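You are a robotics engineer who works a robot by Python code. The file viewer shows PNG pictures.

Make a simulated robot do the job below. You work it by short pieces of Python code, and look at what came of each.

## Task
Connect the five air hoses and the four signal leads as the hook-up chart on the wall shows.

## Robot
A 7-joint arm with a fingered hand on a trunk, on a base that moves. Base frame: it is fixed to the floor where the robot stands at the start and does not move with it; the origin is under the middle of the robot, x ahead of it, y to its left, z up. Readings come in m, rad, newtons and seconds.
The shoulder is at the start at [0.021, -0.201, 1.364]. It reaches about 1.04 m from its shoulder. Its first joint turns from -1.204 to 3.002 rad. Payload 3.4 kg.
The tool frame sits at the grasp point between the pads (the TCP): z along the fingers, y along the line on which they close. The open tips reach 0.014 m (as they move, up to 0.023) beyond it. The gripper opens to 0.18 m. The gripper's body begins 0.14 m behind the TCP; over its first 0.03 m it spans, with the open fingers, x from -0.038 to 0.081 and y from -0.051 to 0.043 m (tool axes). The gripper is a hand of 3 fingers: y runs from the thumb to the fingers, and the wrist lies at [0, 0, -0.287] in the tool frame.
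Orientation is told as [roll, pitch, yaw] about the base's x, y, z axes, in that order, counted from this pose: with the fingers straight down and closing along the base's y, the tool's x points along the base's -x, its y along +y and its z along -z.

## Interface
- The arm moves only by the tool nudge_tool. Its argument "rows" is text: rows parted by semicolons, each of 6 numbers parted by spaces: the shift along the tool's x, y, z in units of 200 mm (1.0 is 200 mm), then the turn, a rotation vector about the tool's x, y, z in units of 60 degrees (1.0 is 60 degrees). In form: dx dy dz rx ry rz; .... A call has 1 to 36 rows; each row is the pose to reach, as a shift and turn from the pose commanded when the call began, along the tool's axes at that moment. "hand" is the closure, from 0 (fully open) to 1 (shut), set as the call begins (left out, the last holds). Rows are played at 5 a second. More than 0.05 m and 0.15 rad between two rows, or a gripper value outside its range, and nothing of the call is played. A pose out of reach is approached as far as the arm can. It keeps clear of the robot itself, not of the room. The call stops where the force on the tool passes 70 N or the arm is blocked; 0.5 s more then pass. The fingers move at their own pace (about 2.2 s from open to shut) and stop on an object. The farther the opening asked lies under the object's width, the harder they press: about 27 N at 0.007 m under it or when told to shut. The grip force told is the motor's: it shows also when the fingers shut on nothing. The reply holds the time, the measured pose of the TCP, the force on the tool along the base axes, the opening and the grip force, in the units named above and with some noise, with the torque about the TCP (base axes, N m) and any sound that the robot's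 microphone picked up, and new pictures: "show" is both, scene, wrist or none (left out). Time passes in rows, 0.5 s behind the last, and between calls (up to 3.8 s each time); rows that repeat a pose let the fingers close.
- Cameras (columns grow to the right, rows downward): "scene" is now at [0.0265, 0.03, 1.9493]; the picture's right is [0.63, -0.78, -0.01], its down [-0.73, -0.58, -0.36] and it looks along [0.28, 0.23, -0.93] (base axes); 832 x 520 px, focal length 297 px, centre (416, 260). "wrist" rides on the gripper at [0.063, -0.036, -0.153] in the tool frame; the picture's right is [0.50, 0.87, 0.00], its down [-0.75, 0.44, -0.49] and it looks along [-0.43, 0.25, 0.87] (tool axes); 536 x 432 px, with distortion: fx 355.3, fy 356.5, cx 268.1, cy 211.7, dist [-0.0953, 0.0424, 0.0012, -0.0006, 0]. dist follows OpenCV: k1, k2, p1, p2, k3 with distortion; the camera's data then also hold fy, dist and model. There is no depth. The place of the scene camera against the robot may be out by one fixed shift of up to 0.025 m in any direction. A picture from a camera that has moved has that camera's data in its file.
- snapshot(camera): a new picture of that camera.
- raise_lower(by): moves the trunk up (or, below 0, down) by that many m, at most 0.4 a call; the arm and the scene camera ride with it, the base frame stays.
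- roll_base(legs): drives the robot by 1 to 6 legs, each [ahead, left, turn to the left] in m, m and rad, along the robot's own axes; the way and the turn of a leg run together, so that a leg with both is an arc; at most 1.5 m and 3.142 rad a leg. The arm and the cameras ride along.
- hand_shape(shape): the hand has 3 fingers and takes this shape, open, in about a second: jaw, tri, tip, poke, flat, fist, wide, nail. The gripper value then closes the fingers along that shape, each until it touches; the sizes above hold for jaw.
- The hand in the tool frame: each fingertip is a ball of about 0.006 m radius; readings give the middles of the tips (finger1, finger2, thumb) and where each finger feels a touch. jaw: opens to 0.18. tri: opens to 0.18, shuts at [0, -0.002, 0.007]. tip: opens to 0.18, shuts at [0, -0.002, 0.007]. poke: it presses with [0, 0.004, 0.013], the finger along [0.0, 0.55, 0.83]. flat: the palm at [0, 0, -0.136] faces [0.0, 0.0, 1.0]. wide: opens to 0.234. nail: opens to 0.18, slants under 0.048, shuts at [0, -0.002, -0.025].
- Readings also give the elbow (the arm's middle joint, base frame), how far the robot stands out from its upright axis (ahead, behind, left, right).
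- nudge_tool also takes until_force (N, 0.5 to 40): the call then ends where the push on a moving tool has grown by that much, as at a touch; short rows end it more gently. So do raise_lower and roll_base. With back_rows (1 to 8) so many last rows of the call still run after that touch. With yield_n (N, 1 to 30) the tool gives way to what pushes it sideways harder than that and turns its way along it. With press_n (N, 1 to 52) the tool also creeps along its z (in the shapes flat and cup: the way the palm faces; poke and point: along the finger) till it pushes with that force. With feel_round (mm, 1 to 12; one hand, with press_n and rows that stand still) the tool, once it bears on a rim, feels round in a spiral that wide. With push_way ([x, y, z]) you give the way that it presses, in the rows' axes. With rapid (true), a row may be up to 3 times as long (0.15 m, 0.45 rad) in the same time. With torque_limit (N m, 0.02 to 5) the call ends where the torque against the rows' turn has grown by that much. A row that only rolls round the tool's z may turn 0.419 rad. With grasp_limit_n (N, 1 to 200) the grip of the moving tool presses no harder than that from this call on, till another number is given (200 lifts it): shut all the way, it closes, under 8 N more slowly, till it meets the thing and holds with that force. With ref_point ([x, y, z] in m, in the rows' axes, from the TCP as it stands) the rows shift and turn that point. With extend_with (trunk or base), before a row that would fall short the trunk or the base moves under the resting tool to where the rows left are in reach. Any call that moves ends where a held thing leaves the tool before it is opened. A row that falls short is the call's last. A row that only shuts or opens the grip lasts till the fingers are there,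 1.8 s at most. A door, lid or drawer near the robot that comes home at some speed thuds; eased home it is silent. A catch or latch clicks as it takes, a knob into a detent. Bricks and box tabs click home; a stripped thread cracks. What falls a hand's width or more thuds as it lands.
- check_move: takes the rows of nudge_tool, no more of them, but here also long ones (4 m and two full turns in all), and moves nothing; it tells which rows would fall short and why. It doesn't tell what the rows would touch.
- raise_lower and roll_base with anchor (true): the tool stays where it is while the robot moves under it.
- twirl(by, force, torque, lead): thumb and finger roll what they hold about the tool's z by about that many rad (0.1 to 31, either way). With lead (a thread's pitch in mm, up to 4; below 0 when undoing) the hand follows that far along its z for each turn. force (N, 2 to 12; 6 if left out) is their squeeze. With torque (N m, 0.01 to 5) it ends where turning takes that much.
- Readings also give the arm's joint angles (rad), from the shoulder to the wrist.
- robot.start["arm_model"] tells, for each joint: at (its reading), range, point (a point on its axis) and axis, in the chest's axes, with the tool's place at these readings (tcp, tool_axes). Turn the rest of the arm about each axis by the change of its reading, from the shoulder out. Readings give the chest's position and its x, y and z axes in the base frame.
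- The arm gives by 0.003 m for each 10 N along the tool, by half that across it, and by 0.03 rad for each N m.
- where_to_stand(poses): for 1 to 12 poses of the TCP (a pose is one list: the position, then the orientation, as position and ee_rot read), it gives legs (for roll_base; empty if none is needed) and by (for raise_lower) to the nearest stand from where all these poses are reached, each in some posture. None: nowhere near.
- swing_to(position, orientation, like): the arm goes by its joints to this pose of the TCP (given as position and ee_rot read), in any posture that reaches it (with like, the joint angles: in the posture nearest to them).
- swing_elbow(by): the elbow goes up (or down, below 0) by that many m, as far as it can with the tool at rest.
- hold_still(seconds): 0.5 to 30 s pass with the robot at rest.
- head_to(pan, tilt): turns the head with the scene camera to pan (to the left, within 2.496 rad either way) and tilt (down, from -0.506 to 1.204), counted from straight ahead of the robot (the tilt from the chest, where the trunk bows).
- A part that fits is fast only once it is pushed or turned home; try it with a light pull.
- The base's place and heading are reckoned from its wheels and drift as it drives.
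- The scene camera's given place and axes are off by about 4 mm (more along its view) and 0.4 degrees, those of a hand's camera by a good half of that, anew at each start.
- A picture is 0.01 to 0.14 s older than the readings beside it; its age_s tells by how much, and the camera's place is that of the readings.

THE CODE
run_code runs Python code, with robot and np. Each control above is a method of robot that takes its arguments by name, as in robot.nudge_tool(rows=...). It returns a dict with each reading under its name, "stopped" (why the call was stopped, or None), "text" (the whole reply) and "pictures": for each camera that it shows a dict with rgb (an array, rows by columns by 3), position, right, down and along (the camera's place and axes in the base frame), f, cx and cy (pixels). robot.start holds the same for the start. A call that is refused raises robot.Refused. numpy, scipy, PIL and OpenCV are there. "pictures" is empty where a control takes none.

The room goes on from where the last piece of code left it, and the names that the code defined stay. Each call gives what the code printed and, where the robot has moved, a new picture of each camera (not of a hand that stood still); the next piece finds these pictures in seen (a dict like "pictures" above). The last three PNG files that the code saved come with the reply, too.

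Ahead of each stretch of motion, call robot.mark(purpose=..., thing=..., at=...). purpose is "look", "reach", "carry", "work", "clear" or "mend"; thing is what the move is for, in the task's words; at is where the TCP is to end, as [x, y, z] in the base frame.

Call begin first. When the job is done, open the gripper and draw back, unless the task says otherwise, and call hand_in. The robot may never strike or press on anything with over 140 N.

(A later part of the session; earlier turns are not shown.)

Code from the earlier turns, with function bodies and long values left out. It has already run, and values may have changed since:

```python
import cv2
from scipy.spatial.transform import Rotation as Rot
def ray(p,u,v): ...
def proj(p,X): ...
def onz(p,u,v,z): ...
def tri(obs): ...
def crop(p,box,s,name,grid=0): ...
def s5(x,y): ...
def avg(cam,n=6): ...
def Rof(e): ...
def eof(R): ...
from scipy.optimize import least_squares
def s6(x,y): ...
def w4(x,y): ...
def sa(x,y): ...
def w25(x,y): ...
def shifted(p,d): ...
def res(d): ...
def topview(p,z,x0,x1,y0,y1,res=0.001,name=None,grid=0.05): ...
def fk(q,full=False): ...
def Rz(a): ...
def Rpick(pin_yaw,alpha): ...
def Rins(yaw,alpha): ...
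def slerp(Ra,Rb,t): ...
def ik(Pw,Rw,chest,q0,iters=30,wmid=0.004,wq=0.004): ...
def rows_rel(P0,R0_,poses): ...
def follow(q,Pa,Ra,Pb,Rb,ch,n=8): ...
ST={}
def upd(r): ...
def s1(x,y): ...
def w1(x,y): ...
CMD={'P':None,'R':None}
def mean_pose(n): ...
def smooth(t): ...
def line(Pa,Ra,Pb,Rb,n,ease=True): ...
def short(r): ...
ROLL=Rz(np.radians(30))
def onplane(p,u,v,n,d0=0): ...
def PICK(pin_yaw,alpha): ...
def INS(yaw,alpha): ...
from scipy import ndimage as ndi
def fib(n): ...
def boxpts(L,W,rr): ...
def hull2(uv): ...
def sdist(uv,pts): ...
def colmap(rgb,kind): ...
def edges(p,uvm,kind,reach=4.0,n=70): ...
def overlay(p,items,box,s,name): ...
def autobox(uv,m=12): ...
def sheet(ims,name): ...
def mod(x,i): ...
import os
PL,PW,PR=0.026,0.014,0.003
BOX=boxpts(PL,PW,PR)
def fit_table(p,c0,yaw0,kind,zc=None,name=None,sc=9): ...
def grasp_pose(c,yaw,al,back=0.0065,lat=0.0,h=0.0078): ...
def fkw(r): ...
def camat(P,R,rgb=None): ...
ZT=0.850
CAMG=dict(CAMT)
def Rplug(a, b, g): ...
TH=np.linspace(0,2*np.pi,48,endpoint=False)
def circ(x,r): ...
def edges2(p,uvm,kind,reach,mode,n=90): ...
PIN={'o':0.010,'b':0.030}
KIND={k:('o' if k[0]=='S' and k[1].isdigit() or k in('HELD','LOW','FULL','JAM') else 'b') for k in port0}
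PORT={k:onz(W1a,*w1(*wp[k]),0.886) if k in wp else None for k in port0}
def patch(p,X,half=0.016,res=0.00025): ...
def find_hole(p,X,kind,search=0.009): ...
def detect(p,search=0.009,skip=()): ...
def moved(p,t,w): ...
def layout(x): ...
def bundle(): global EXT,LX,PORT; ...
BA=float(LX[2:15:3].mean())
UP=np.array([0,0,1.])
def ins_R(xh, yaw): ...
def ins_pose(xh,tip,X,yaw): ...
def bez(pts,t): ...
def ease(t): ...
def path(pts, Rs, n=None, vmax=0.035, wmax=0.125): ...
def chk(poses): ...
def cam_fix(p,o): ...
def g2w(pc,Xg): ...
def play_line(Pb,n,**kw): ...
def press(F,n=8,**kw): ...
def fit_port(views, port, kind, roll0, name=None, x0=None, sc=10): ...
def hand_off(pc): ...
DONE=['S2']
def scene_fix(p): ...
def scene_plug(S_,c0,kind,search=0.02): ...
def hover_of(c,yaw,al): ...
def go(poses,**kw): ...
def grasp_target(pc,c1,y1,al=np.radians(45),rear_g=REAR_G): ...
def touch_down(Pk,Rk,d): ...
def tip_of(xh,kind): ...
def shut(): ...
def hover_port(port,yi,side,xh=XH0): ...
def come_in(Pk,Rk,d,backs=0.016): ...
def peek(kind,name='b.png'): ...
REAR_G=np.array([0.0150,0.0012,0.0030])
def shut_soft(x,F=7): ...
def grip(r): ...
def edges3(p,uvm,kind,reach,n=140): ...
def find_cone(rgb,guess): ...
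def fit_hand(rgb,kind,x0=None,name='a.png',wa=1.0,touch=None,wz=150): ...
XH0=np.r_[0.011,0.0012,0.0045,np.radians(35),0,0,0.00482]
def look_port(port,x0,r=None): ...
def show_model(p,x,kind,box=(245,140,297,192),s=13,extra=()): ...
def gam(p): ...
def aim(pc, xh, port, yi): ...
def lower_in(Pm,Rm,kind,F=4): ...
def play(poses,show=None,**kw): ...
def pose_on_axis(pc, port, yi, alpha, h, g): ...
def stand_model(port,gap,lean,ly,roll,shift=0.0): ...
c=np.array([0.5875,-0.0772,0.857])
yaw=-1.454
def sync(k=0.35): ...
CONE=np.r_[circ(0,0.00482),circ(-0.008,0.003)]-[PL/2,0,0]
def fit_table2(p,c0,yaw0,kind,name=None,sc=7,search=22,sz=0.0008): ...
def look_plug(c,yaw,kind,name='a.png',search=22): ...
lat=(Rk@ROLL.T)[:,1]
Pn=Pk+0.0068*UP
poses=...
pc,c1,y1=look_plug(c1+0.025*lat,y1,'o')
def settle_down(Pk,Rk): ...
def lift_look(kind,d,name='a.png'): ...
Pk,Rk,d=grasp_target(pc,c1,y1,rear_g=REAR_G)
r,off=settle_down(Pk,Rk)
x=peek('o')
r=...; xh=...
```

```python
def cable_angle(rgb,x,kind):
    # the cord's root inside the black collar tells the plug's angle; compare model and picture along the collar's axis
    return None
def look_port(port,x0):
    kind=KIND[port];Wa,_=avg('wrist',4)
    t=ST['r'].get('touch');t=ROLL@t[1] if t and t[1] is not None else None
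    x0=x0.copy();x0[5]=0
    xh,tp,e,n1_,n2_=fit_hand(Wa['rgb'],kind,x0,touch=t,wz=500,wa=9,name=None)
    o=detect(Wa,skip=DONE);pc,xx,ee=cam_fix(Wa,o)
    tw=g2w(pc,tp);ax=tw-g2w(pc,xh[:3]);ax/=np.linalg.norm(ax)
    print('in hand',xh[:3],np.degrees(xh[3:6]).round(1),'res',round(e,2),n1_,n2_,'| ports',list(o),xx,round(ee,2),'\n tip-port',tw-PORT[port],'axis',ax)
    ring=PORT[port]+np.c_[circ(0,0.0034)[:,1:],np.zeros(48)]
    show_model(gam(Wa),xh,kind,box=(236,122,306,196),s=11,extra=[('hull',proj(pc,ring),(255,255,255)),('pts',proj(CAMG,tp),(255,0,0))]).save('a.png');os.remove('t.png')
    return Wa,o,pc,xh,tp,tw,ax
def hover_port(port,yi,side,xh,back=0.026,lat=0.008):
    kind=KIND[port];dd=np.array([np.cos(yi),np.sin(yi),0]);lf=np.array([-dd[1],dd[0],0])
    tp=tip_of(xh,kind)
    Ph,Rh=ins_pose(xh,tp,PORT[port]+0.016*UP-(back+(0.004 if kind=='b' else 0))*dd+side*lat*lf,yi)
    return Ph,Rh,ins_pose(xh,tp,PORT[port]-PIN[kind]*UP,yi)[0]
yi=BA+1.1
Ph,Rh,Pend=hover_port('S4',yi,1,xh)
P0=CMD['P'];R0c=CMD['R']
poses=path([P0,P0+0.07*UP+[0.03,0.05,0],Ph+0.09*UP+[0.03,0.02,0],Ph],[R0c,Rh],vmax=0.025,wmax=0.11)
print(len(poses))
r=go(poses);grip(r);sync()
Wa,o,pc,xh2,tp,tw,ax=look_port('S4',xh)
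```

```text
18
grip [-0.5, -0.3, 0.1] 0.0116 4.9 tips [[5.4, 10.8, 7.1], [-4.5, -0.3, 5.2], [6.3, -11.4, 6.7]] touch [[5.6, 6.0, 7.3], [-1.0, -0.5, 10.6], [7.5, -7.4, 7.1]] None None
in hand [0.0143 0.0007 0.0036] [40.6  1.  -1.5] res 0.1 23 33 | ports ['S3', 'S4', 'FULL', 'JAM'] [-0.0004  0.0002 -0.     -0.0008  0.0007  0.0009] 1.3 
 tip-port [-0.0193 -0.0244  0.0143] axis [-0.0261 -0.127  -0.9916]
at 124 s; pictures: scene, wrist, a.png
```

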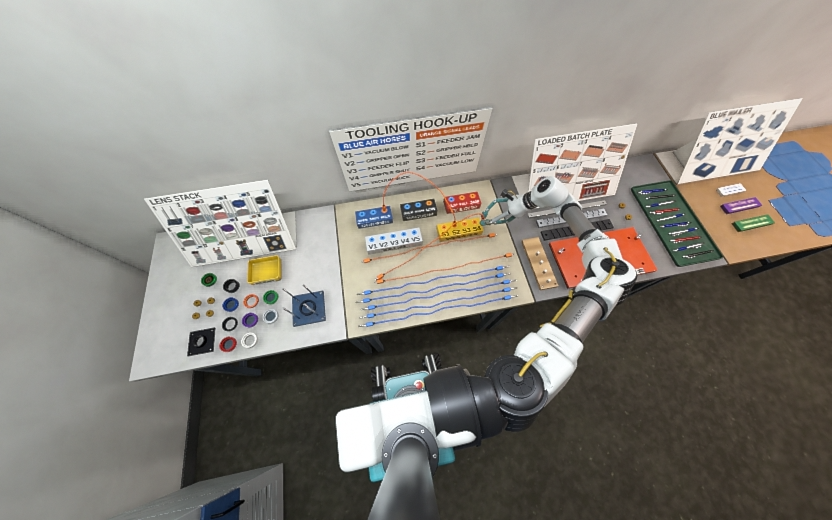

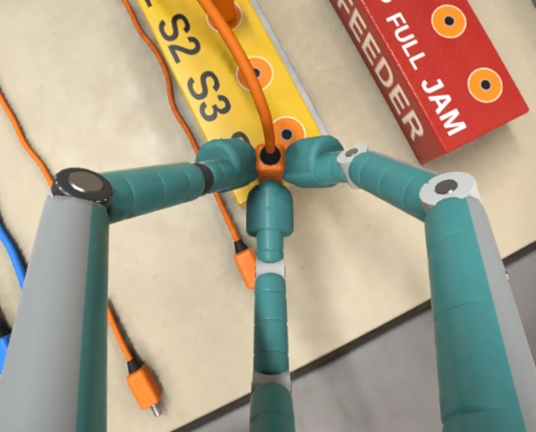

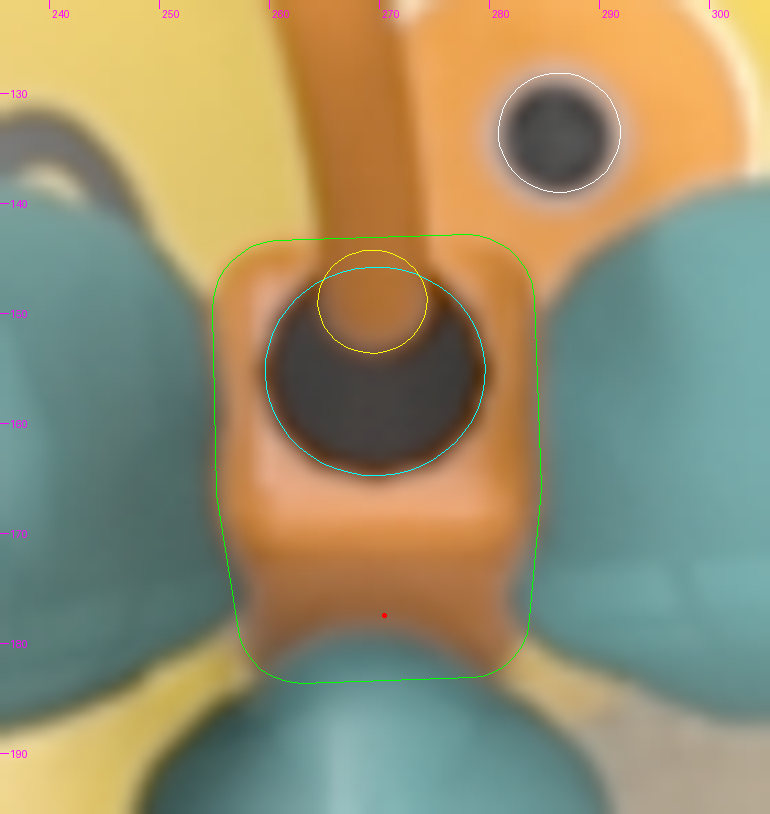

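```python
def over_hole(pc,xh,port,yi):
    kind=KIND[port]
    Pm,Rm=aim(pc,xh,port,yi)
    r=play(path([CMD['P'],Pm+0.016*UP,Pm+0.005*UP],[CMD['R'],Rm],n=5))
    Wa,o,pc2,xh2,tp,tw,ax=look_port(port,xh)
    # what the plug's own shift in the hand asks for
    sh=(Rm@ROLL.T)@(tip_of(xh,kind)-tp)
    print('shift in hand',sh)
    return Pm,Rm,xh2,sh,tw-PORT[port],o
Sc,_=avg('scene',4);crop(Sc,(340,200,480,320),8,'b.png',10)
robot.mark(purpose='carry',thing='third signal lead, plug to S4',at=[float(v) for v in Pend])
Pm,Rm,xh3,sh,err,o=over_hole(pc,xh2,'S4',yi)
```

```text
in hand [0.0144 0.0008 0.0035] [40.9  0.8 -0.6] res 0.18 34 33 | ports ['S1', 'S3', 'FLIP', 'FULL', 'JAM'] [0.0001 0.0015 0.0006 0.0002 0.0005 0.0006] 0.18 
 tip-port [0.0008 0.0009 0.0056] axis [-0.0055 -0.0046 -1.    ]
shift in hand [ 0.0001  0.0001 -0.0001]
at 125 s; pictures: scene, wrist, b.png, a.png
```

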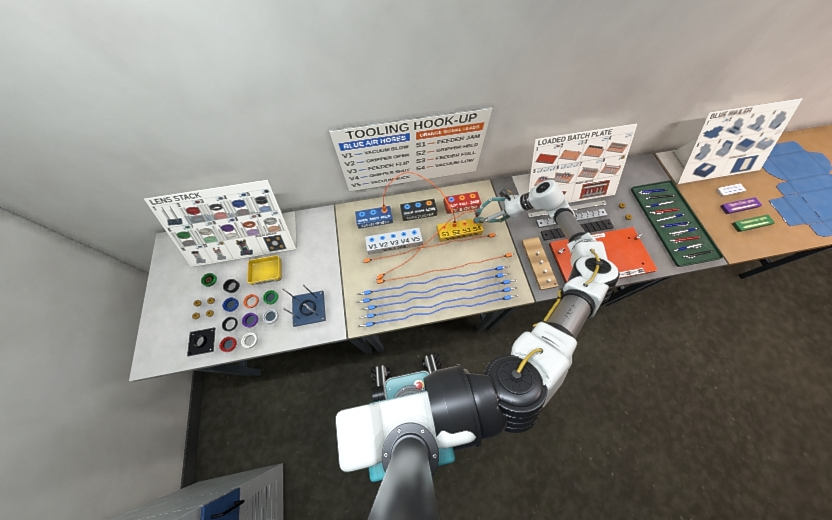

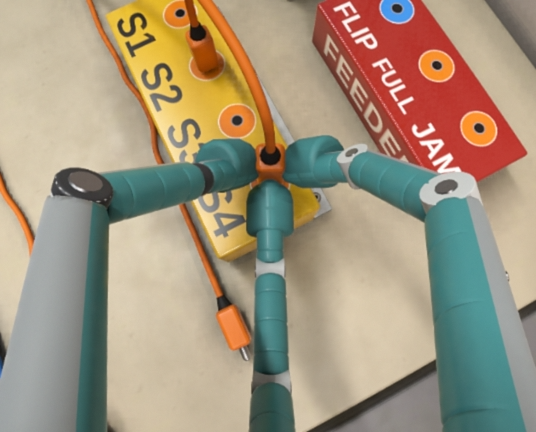

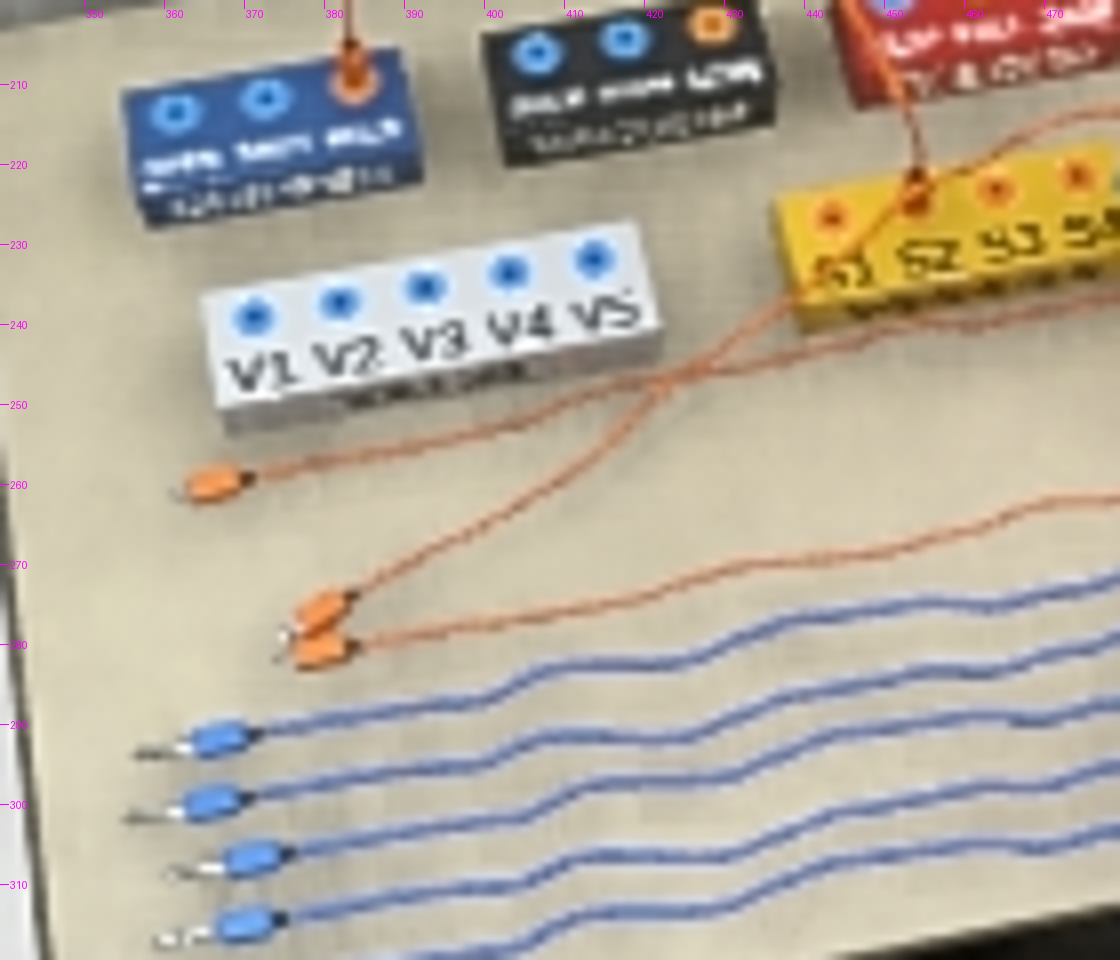

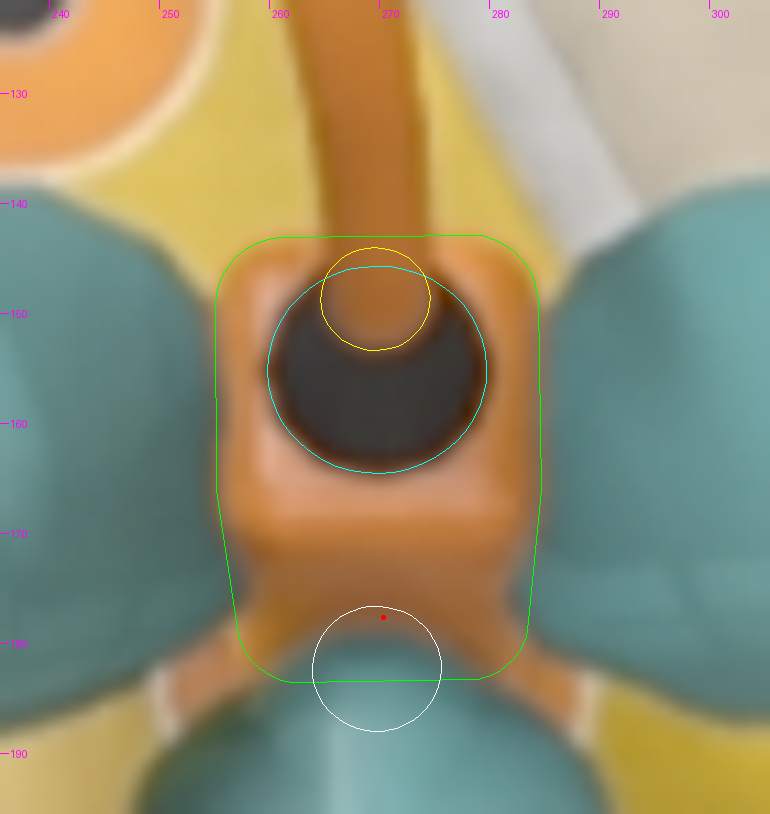

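```python
def lower_in(Pm,Rm,kind,F=4):
    n=8 if kind=='o' else 12
    Pb=Pm-(PIN[kind]+0.006)*UP
    poses=[(Pm+0.0035*UP,Rm)]+line(Pm+0.0035*UP,Rm,Pb,Rm,n,False)
    r=play(poses,until_force=F)
    if r['stopped']: CMD['P'],CMD['R']=np.r_[Pm[:2],ST['P'][2]],Rm
    dep=(Pm-ST['P'])[2]
    print('depth',round(dep,4),'lat',(ST['P']-Pm)[:2]);grip(r);return r,dep
Pm=Pm-0.7*np.r_[err[:2],0]
robot.mark(purpose='work',thing='third signal lead, plug into S4',at=[float(v) for v in Pm-0.01*UP])
r,dep=lower_in(Pm,Rm,'o')
Wa,o,pc,xh4,tp,tw,ax=look_port('S4',xh3)
```

```text
depth 0.0104 lat [ 0.0002 -0.0001]
grip [0.3, 0.2, -0.6] 0.0124 5.6 tips [[5.7, 11.8, 6.1], [-2.7, -0.7, 4.5], [6.2, -10.4, 6.0]] touch [[6.7, 7.4, 6.9], [1.2, -0.8, 10.2], [5.7, -6.2, 5.5]] stopped in row 9: the force on the tool changed by as much as was asked; the commanded pose now lies on the row's line, as far along as the tool got None
in hand [0.016  0.0011 0.0007] [37.3  0.6 -0.9] res 0.13 34 32 | ports ['S3', 'FULL', 'JAM'] [-0.0012  0.0016  0.0003  0.0006  0.0012  0.0014] 0.07 
 tip-port [ 0.0002  0.0008 -0.0064] axis [ 0.0125  0.0542 -0.9985]
at 128 s; pictures: scene, wrist, a.png
```

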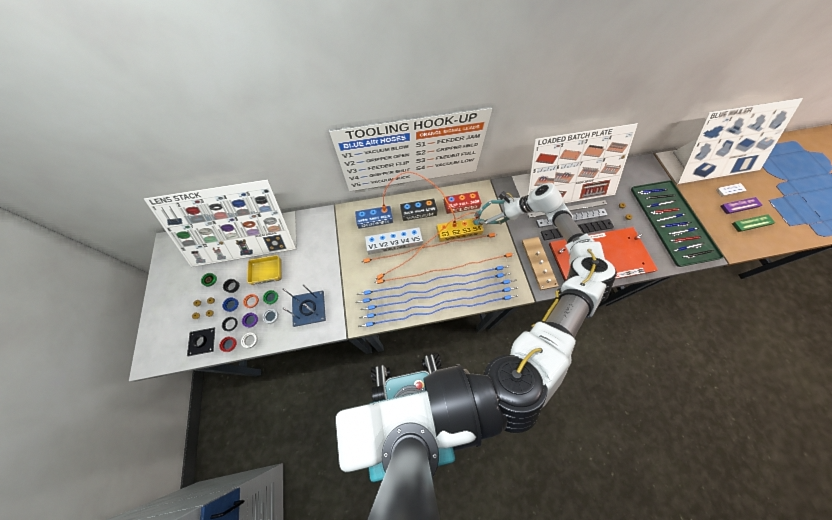

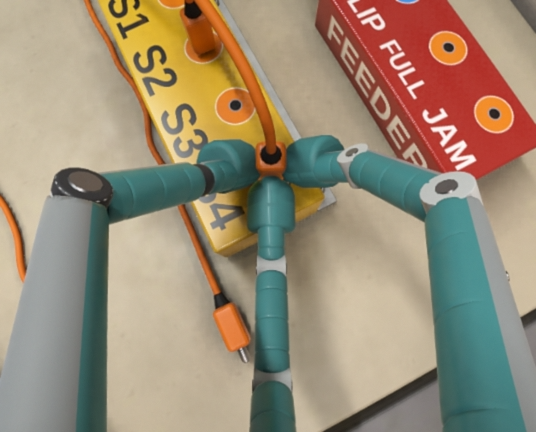

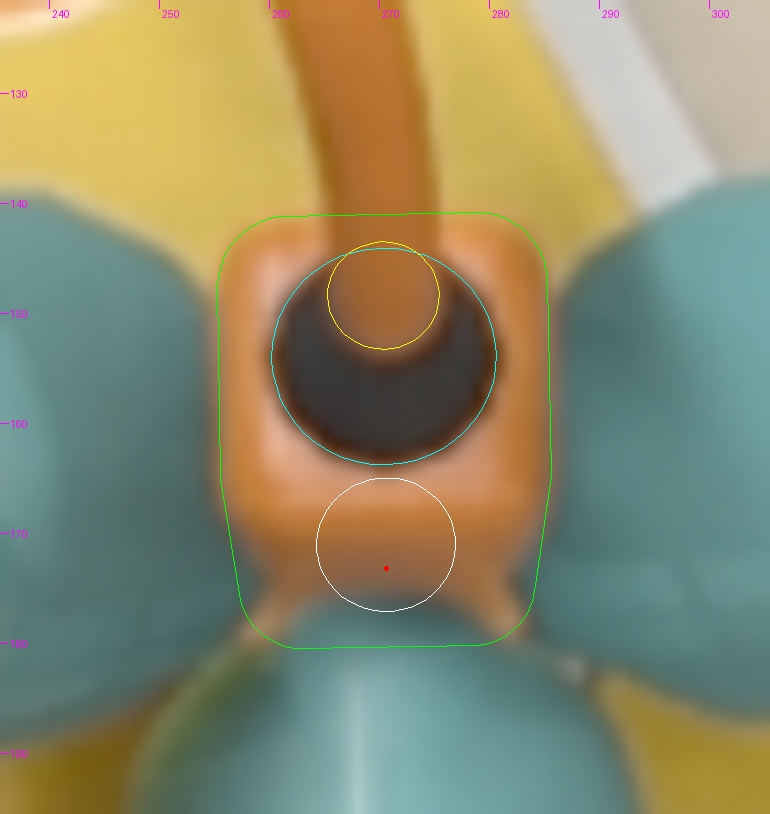

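```python
dd=np.array([np.cos(yi),np.sin(yi),0])
AP=np.radians(18);GP=np.array([0.0035,0.0012,0.007])
Pq,Rq=pose_on_axis(pc,'S4',yi,AP,0.039,GP)
print(Pq-CMD['P'])
robot.mark(purpose='work',thing='third signal lead, press the plug home in S4',at=[float(v) for v in Pq-0.008*UP])
P0=CMD['P'].copy();R0c=CMD['R']
poses=[(P0+0.0005*UP,R0c)]+line(P0,R0c,Pq+0.004*dd,Rq,4,False)
r=go(poses,hand=0.86);grip(r)
We,_=avg('wrist',3);o=detect(We,skip=DONE+['S4']);pc,xx,ee=cam_fix(We,o);print(list(o),xx,ee)
it=[]
for lean,col in ((0,(0,255,0)),(8,(0,255,255))):
    b,c_=stand_model('S4',0.0035,np.radians(lean),yi,yi,0.0);it+=[('hull',proj(pc,b),col),('hull',proj(pc,c_),col)]
overlay(gam(We),it,(225,130,315,220),9,'a.png');
```

```text
[0.0027 0.0079 0.0249]
grip [0.0, 0.4, 0.5] 0.024 0.1 tips [[9.9, 15.7, 8.0], [-18.5, -0.1, 6.8], [9.5, -17.1, 7.8]] touch [] None None
['S3', 'FULL', 'JAM'] [-0.0006  0.0004 -0.0009  0.0002  0.0016 -0.0009] 0.061564715280837845
at 130 s; pictures: scene, wrist, a.png
```

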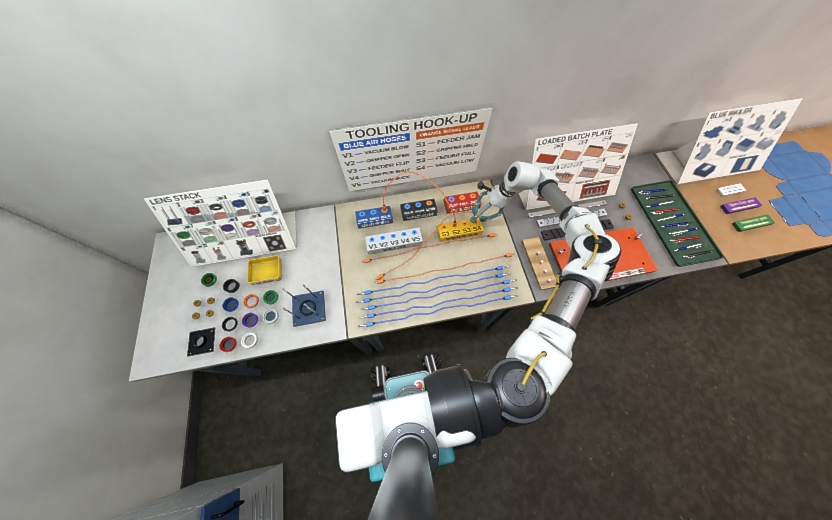

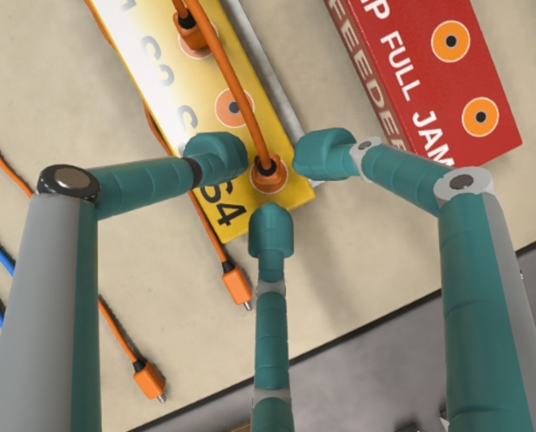

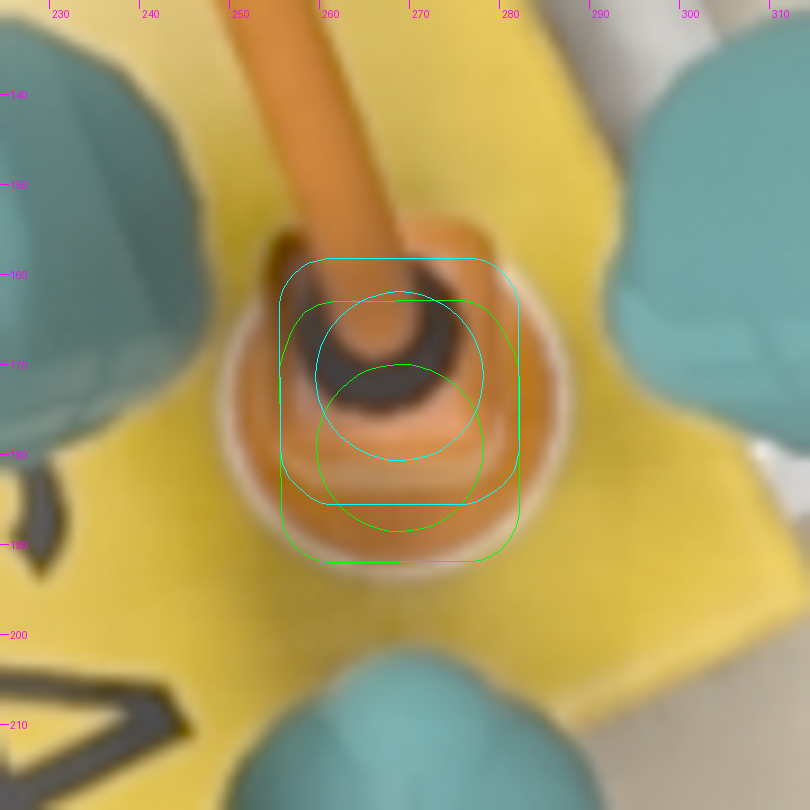

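```python
def find_rear(pc,port,hrear,kind,search=22):
    X=PORT[port]+hrear*UP;g=proj(pc,X)[0];rad=0.00482*pc['f']/((X-pc['position'])@pc['along'])
    a=ndi.gaussian_filter(pc['rgb'].astype(float),(0.7,0.7,0));sat=(a.max(2)-a.min(2))/(a.max(2)+10)
    m=((a.max(2)<85)&(sat<0.35)).astype(float);col=(colmap(a,kind)>(0.12 if kind=='o' else 0.07)).astype(float)
    yy,xx=np.mgrid[-16:17,-16:17];rr=np.hypot(xx,yy)
    sc_=cv2.filter2D(m,-1,((rr<rad)&(rr>rad*0.5))*1.0)+0.5*cv2.filter2D(col-2*m,-1,((rr>rad+0.8)&(rr<rad*1.4))*1.0)
    Y,X_=np.mgrid[:m.shape[0],:m.shape[1]];sc_[np.hypot(X_-g[0],Y-g[1])>search]=-1e9
    i,j=np.unravel_index(np.argmax(sc_),sc_.shape);cpx=np.array([j,i],float)
    cir=np.c_[np.cos(TH),np.sin(TH)]*rad
    for reach in (3,1.5):
        C=edges2(pc,cpx+cir,kind,reach,'cone',50)
        if len(C)>8: cpx=least_squares(lambda z:np.linalg.norm(C-z,axis=1)-rad,cpx,loss='cauchy',f_scale=0.5).x
    return onz(pc,*cpx,X[2])-X,cpx,rad
lean,cpx,rad=find_rear(pc,'S4',0.029,'o');print(lean,cpx,rad)
Pq,Rq=pose_on_axis(pc,'S4',yi,AP,0.0385,GP)
lt=lean*1.28
print(Pq+lt-CMD['P'])
r=play([(Pq+lt,Rq)])
r=play([(Pq+lt,Rq)]*2+[(Pq+lt*s-h*UP,Rq) for s,h in((0.7,0.0005),(0.35,0.001),(0.0,0.0015))],hand=1.0,grasp_limit_n=8);grip(r)
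Wf,_=avg('wrist',3);crop(gam(Wf),(225,130,315,220),8,'a.png',10)
```

```text
[0.0011 0.0068 0.    ] [266.39   166.2227] 9.282410627014876
[-0.0005  0.0053 -0.0011]
grip [0.3, 0.5, -0.4] 0.0 4.0 tips [[1.8, 6.3, 7.1], [-6.0, 1.0, 8.1], [2.6, -3.3, 6.8]] touch [] None None
at 133 s; pictures: scene, wrist, a.png
```

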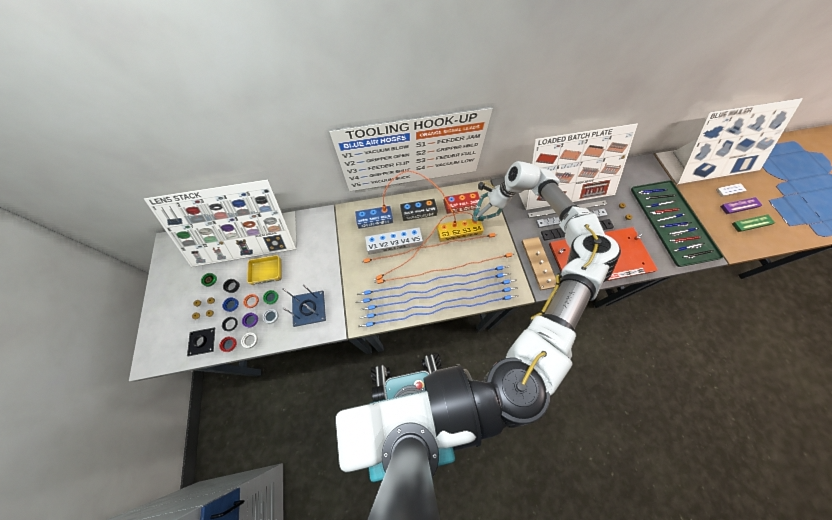

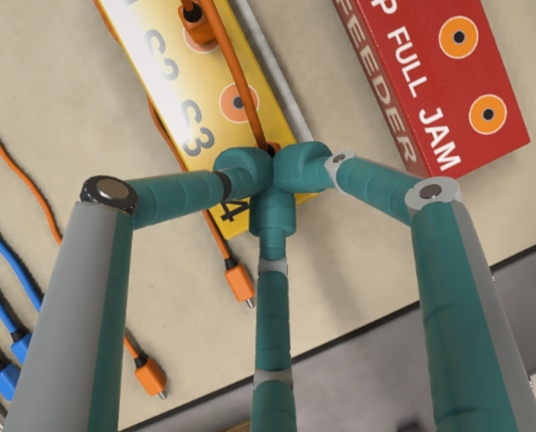

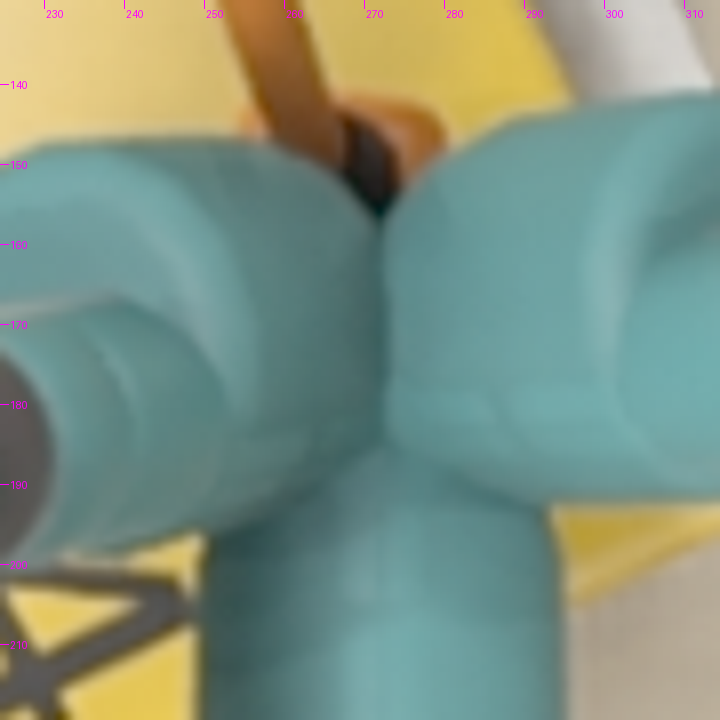

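```python
o=detect(Wf,skip=DONE+['S4']);pcf,xx,ee=cam_fix(Wf,o);print(list(o),xx,ee)
print(hand_off(pcf)[0]-hand_off(pc)[0],CMD['P']-Pq)
it=[]
for ln,col in ((13,(0,255,0)),(17,(0,255,255))):
    b,c_=stand_model('S4',0.0035,np.radians(ln),yi+0.2,yi+0.1,0.0);it+=[('hull',proj(pcf,b),col),('hull',proj(pcf,c_),col)]
a=overlay(gam(Wf),it,(240,130,300,190),11,'a.png')
it=[]
for ln,col in ((13,(0,255,0)),(17,(0,255,255))):
    b,c_=stand_model('S4',0.0035,np.radians(ln),yi+0.2,yi+0.1,0.0);it+=[('hull',proj(pc,b),col),('hull',proj(pc,c_),col)]
b=overlay(gam(We),it,(240,140,300,200),11,'a.png');sheet([b,a],'a.png')
```

```text
['S3', 'FULL', 'JAM'] [-0.0001  0.0009 -0.0012  0.0001  0.0009 -0.0007] 0.16049018124869008
[-0.0026 -0.0016 -0.0016] [ 0.      0.     -0.0015]
at 133 s; pictures: a.png
```

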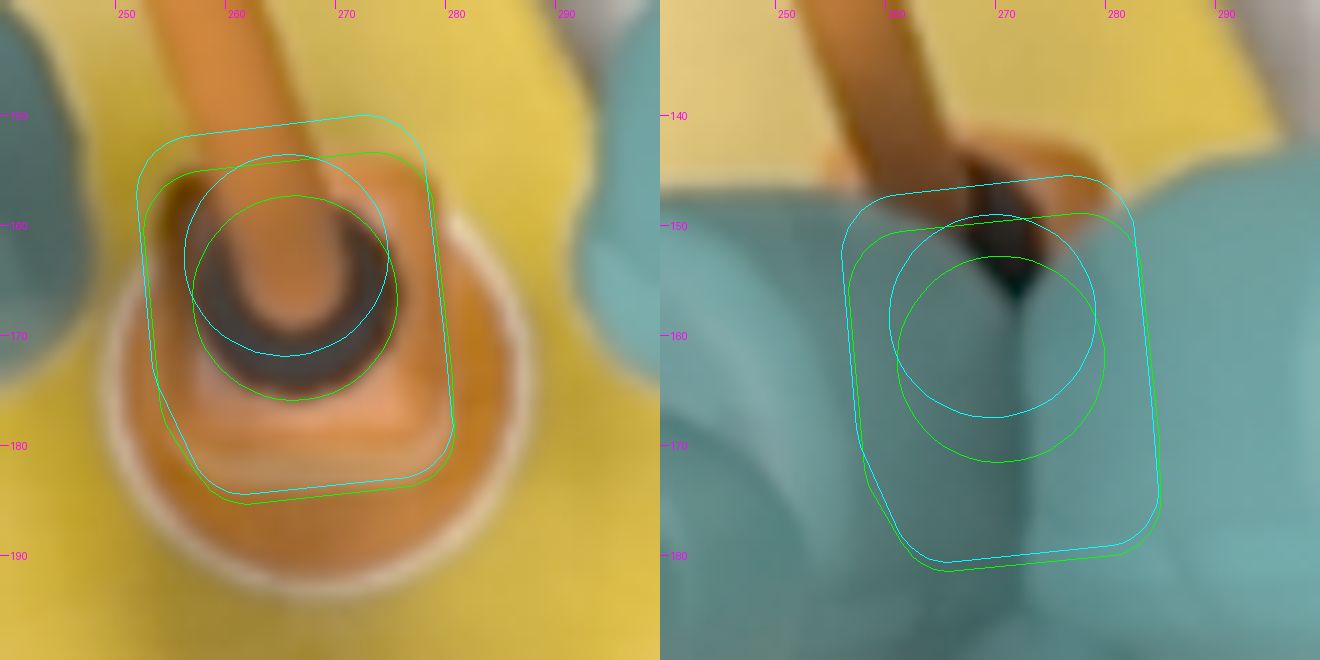

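```python
robot.mark(purpose='mend',thing='plug leaning in S4, take it by the body',at=[float(v) for v in PORT['S4']+0.028*UP])
yj=yi+0.1;dl=np.array([np.cos(yi+0.3),np.sin(yi+0.3),0])
GE=np.array([0.0,0.0012,0.007])
Pe,Re=pose_on_axis(pcf,'S4',yj,np.radians(5),0.021,GE)
P0=CMD['P'].copy();R0c=CMD['R'];Pl=Pe+0.0085*dl
print(Pl-P0)
poses=[(P0+0.001*UP,R0c)]+path([P0+0.001*UP,np.r_[Pl[:2],P0[2]],Pl],[R0c,Re],n=5)
r=go(poses,hand=0.82);grip(r)
Wg,_=avg('wrist',3);o=detect(Wg,skip=DONE+['S4']);pc,xx,ee=cam_fix(Wg,o);print(list(o),xx,ee)
lean,cpx,rad=find_rear(pc,'S4',0.029,'o',30);print(lean,cpx)
overlay(gam(Wg),[('hull',cpx+np.c_[np.cos(TH),np.sin(TH)]*rad,(0,255,255)),('pts',proj(CAMG,GE),(255,0,0))],(220,130,320,230),8,'a.png');
```

```text
[ 0.0028  0.0112 -0.0156]
grip [0.7, 0.3, -1.0] 0.0324 0.1 tips [[11.7, 20.0, 6.9], [-22.9, 0.4, 7.2], [11.5, -20.1, 7.4]] touch [] None None
['S3', 'FULL', 'JAM'] [-0.0017 -0.0001  0.0029  0.0004  0.0009  0.0012] 0.6039404996820963
[-0.0016  0.0107  0.    ] [264.9953 177.7819]
at 136 s; pictures: scene, wrist, a.png
```

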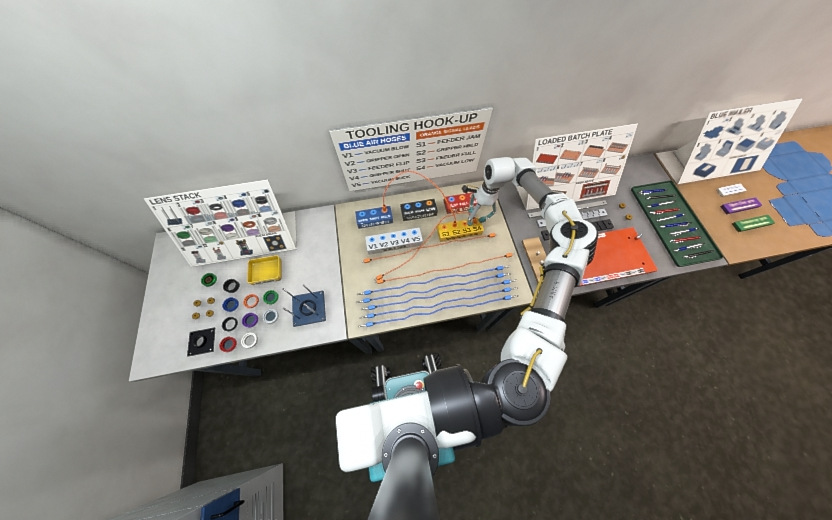

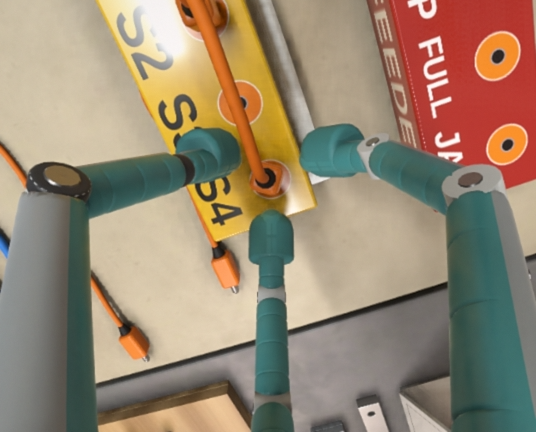

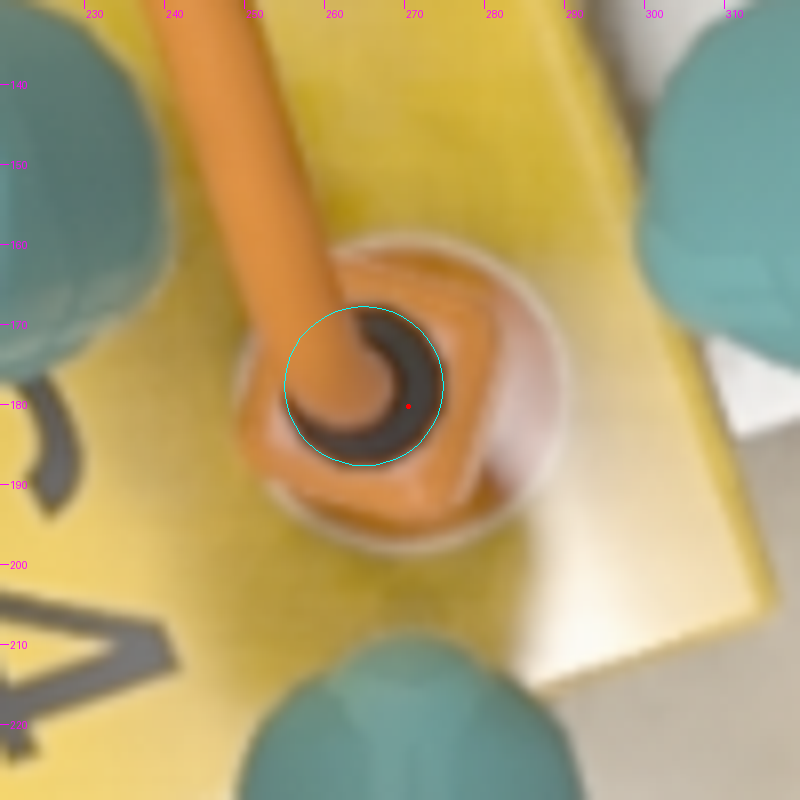

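```python
Gc=CMD['R']@ROLL.T
Pl2=CMD['P']+Gc@np.array([0.001,-0.002,0]);Re2=CMD['R']@Rz(np.radians(13))
r=play(line(CMD['P'],CMD['R'],Pl2,Re2,2,False))
Pv,Gv=hand_off(pc);Pe2=PORT['S4']+0.0205*UP-(Re2@ROLL.T)@GE+(Pl-Pv);Pe2[2]=Pl2[2]-0.001
print(Pe2-Pl2)
r=play([(Pl2,Re2)]*3+line(Pl2,Re2,Pe2,Re2,3,False),hand=1.0,grasp_limit_n=9);grip(r)
Wg,_=avg('wrist',3);o=detect(Wg,skip=DONE+['S4']);pc,xx,ee=cam_fix(Wg,o);print(list(o),xx,ee)
lean,cpx,rad=find_rear(pc,'S4',0.029,'o',30);print(lean,cpx)
overlay(gam(Wg),[('hull',cpx+np.c_[np.cos(TH),np.sin(TH)]*rad,(0,255,255)),('pts',proj(pc,PORT['S4']+np.outer([0,0.029],UP)),(255,0,0))],(220,130,320,230),8,'a.png');
```

```text
[ 0.0016 -0.008  -0.001 ]
grip [0.2, 1.5, 1.7] 0.0133 8.6 tips [[7.1, 11.6, 7.1], [-7.4, 0.5, 5.8], [5.8, -10.3, 6.9]] touch [[7.4, 7.6, 7.9], [-4.9, -0.4, 7.2], [6.0, -7.0, 5.5]] None None
['S3', 'JAM'] [-0.0006  0.0004  0.0004  0.0003  0.0004 -0.0012] 0.023985035676560074
[0.0028 0.0048 0.    ] [271.2562 178.3266]
at 139 s; pictures: scene, wrist, a.png
```

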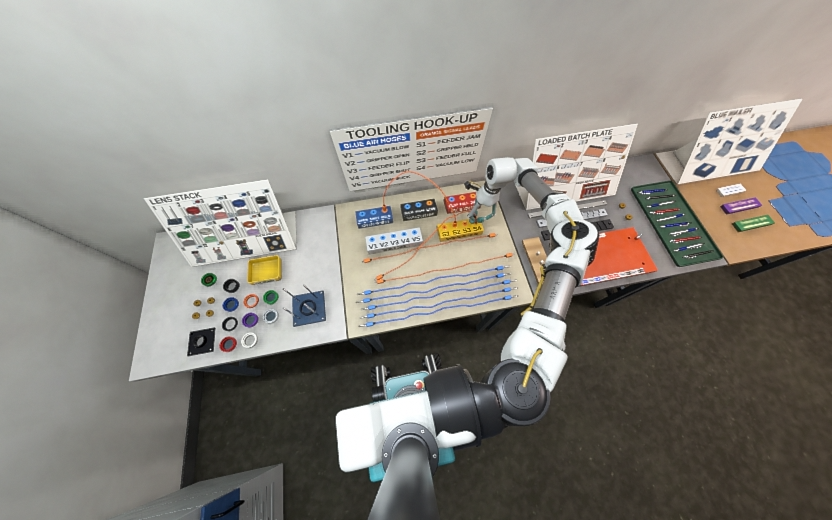

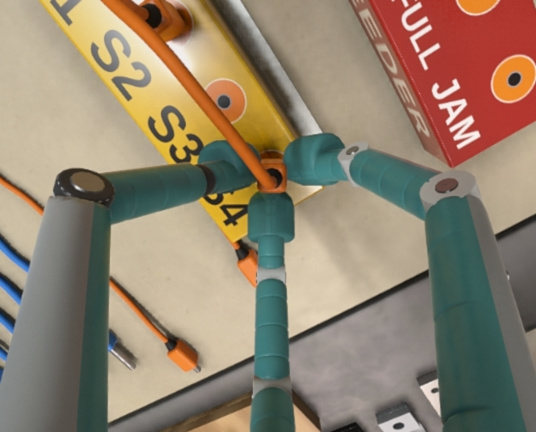

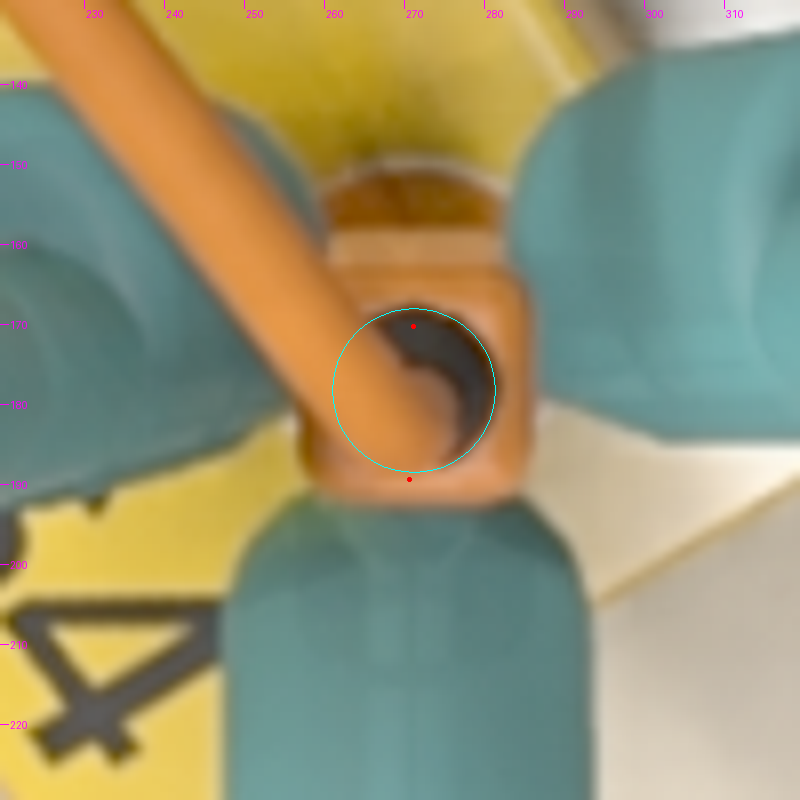

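```python
def rot_about(P_,R_,C,w):
    Q=Rot.from_rotvec(w).as_matrix();return C+Q@(P_-C),Q@R_
Pv,Gv=hand_off(pc);Cc=PORT['S4']-0.003*UP+(CMD['P']-Pv)
w=np.cross(lean/np.linalg.norm(lean),UP)*np.radians(11)
Pu,Ru=rot_about(CMD['P'],CMD['R'],Cc,w);print(Pu-CMD['P'])
r=play(line(CMD['P'],CMD['R'],Pu,Ru,3,False),grasp_limit_n=200);grip(r)
robot.mark(purpose='work',thing='third signal lead, press the plug home in S4',at=[float(v) for v in Pu-0.006*UP])
for dz in (0.011,0.015,0.019):
    r=play(line(CMD['P'],Ru,Pu-dz*UP,Ru,2 if dz<0.012 else 1,False));grip(r);print(dz,ST['P']-Pu)
    if r.get('heard') or r['stopped']: break
Wg,_=avg('wrist',2);o=detect(Wg,skip=DONE+['S4']);pc,xx,ee=cam_fix(Wg,o)
lean,cpx,rad=find_rear(pc,'S4',0.027,'o',30);print(lean,cpx)
overlay(gam(Wg),[('hull',cpx+np.c_[np.cos(TH),np.sin(TH)]*rad,(0,255,255)),('pts',proj(pc,PORT['S4']+np.outer([0,0.027],UP)),(255,0,0))],(220,130,320,230),8,'a.png');
```

```text
[-0.0029 -0.005  -0.0004]
grip [-0.1, -0.3, 0.9] 0.0134 18.6 tips [[7.1, 11.6, 7.1], [-5.2, 2.3, 4.7], [4.5, -8.2, 6.1]] touch [[6.7, 8.4, 7.4], [-2.9, 1.0, 5.2], [5.8, -6.4, 5.5]] None None
grip [-2.5, -1.9, 11.6] 0.014 27.2 tips [[6.4, 10.9, 7.3], [-5.0, 0.7, 4.0], [4.5, -9.6, 5.8]] touch [[6.9, 8.9, 7.2], [-2.1, 0.4, 6.6], [5.8, -5.8, 6.5]] None None
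0.011 [-0.0005 -0.0004 -0.0038]
grip [-3.2, -1.1, 11.2] 0.0141 26.7 tips [[6.4, 10.9, 7.3], [-5.0, 0.7, 4.0], [4.5, -9.6, 5.8]] touch [[6.7, 7.9, 7.1], [-2.2, -0.1, 5.6], [4.9, -6.4, 5.5]] None snap
0.015 [-0.0009  0.0009 -0.0072]
[0.0019 0.0026 0.    ] [273. 169.]
at 143 s; pictures: scene, wrist, a.png
```

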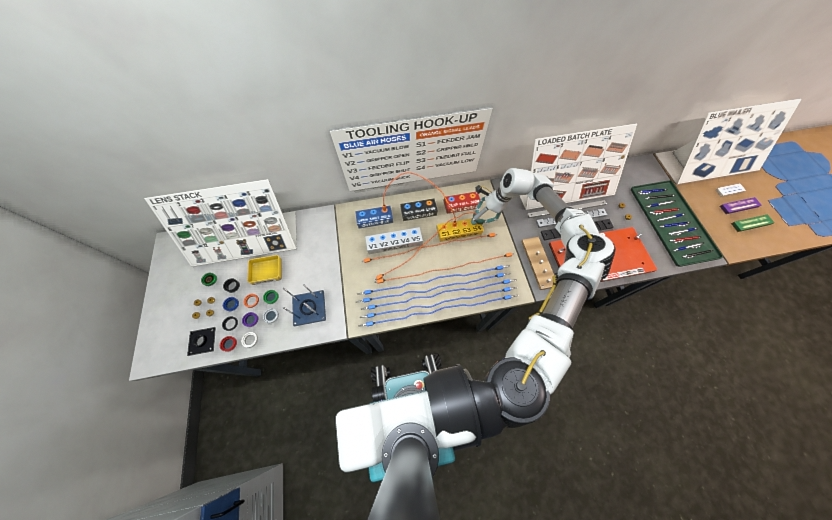

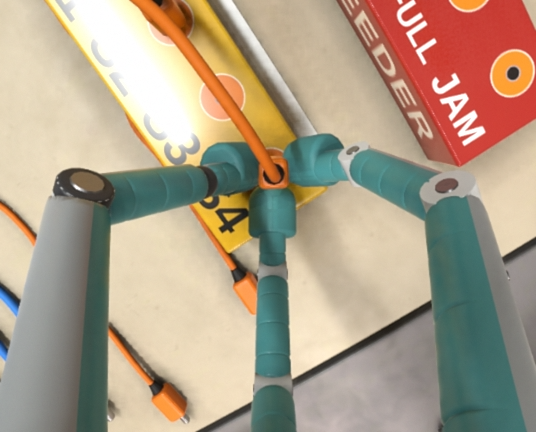

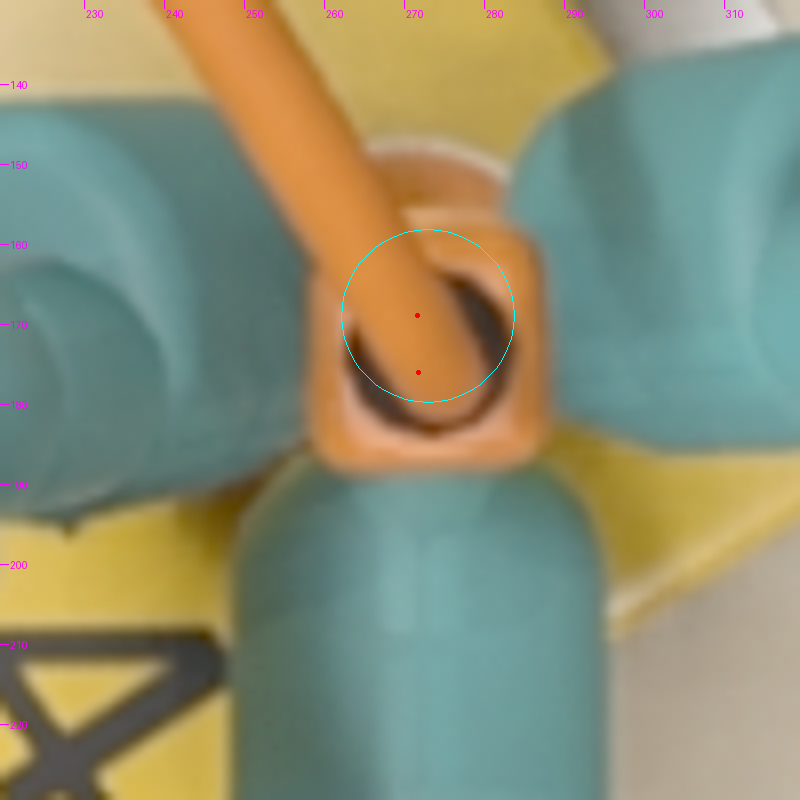

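```python
DONE.append('S4')
P0=CMD['P'].copy()
robot.mark(purpose='work',thing='third signal lead, light pull on the plug in S4',at=[float(v) for v in P0+0.013*UP])
r=play([(P0+0.007*UP,Ru),(P0+0.013*UP,Ru)]);grip(r);print(ST['P']-Pu)
Sc,_=avg('scene',4);S_=scene_fix(Sc);print(S_.get('n'))
topview(S_,0.858,0.45,0.66,0.28,0.52,0.0003,'a.png',0.02);
```

```text
grip [-2.0, 1.2, -2.3] 0.0133 27.0 tips [[6.4, 10.9, 7.3], [-5.8, -0.1, 5.3], [5.9, -9.9, 5.5]] touch [[5.8, 7.8, 6.6], [-2.8, 0.7, 5.8], [5.4, -6.0, 6.5]] None None
[ 0.0011 -0.0007 -0.004 ]
13
at 144 s; pictures: scene, wrist, a.png
```

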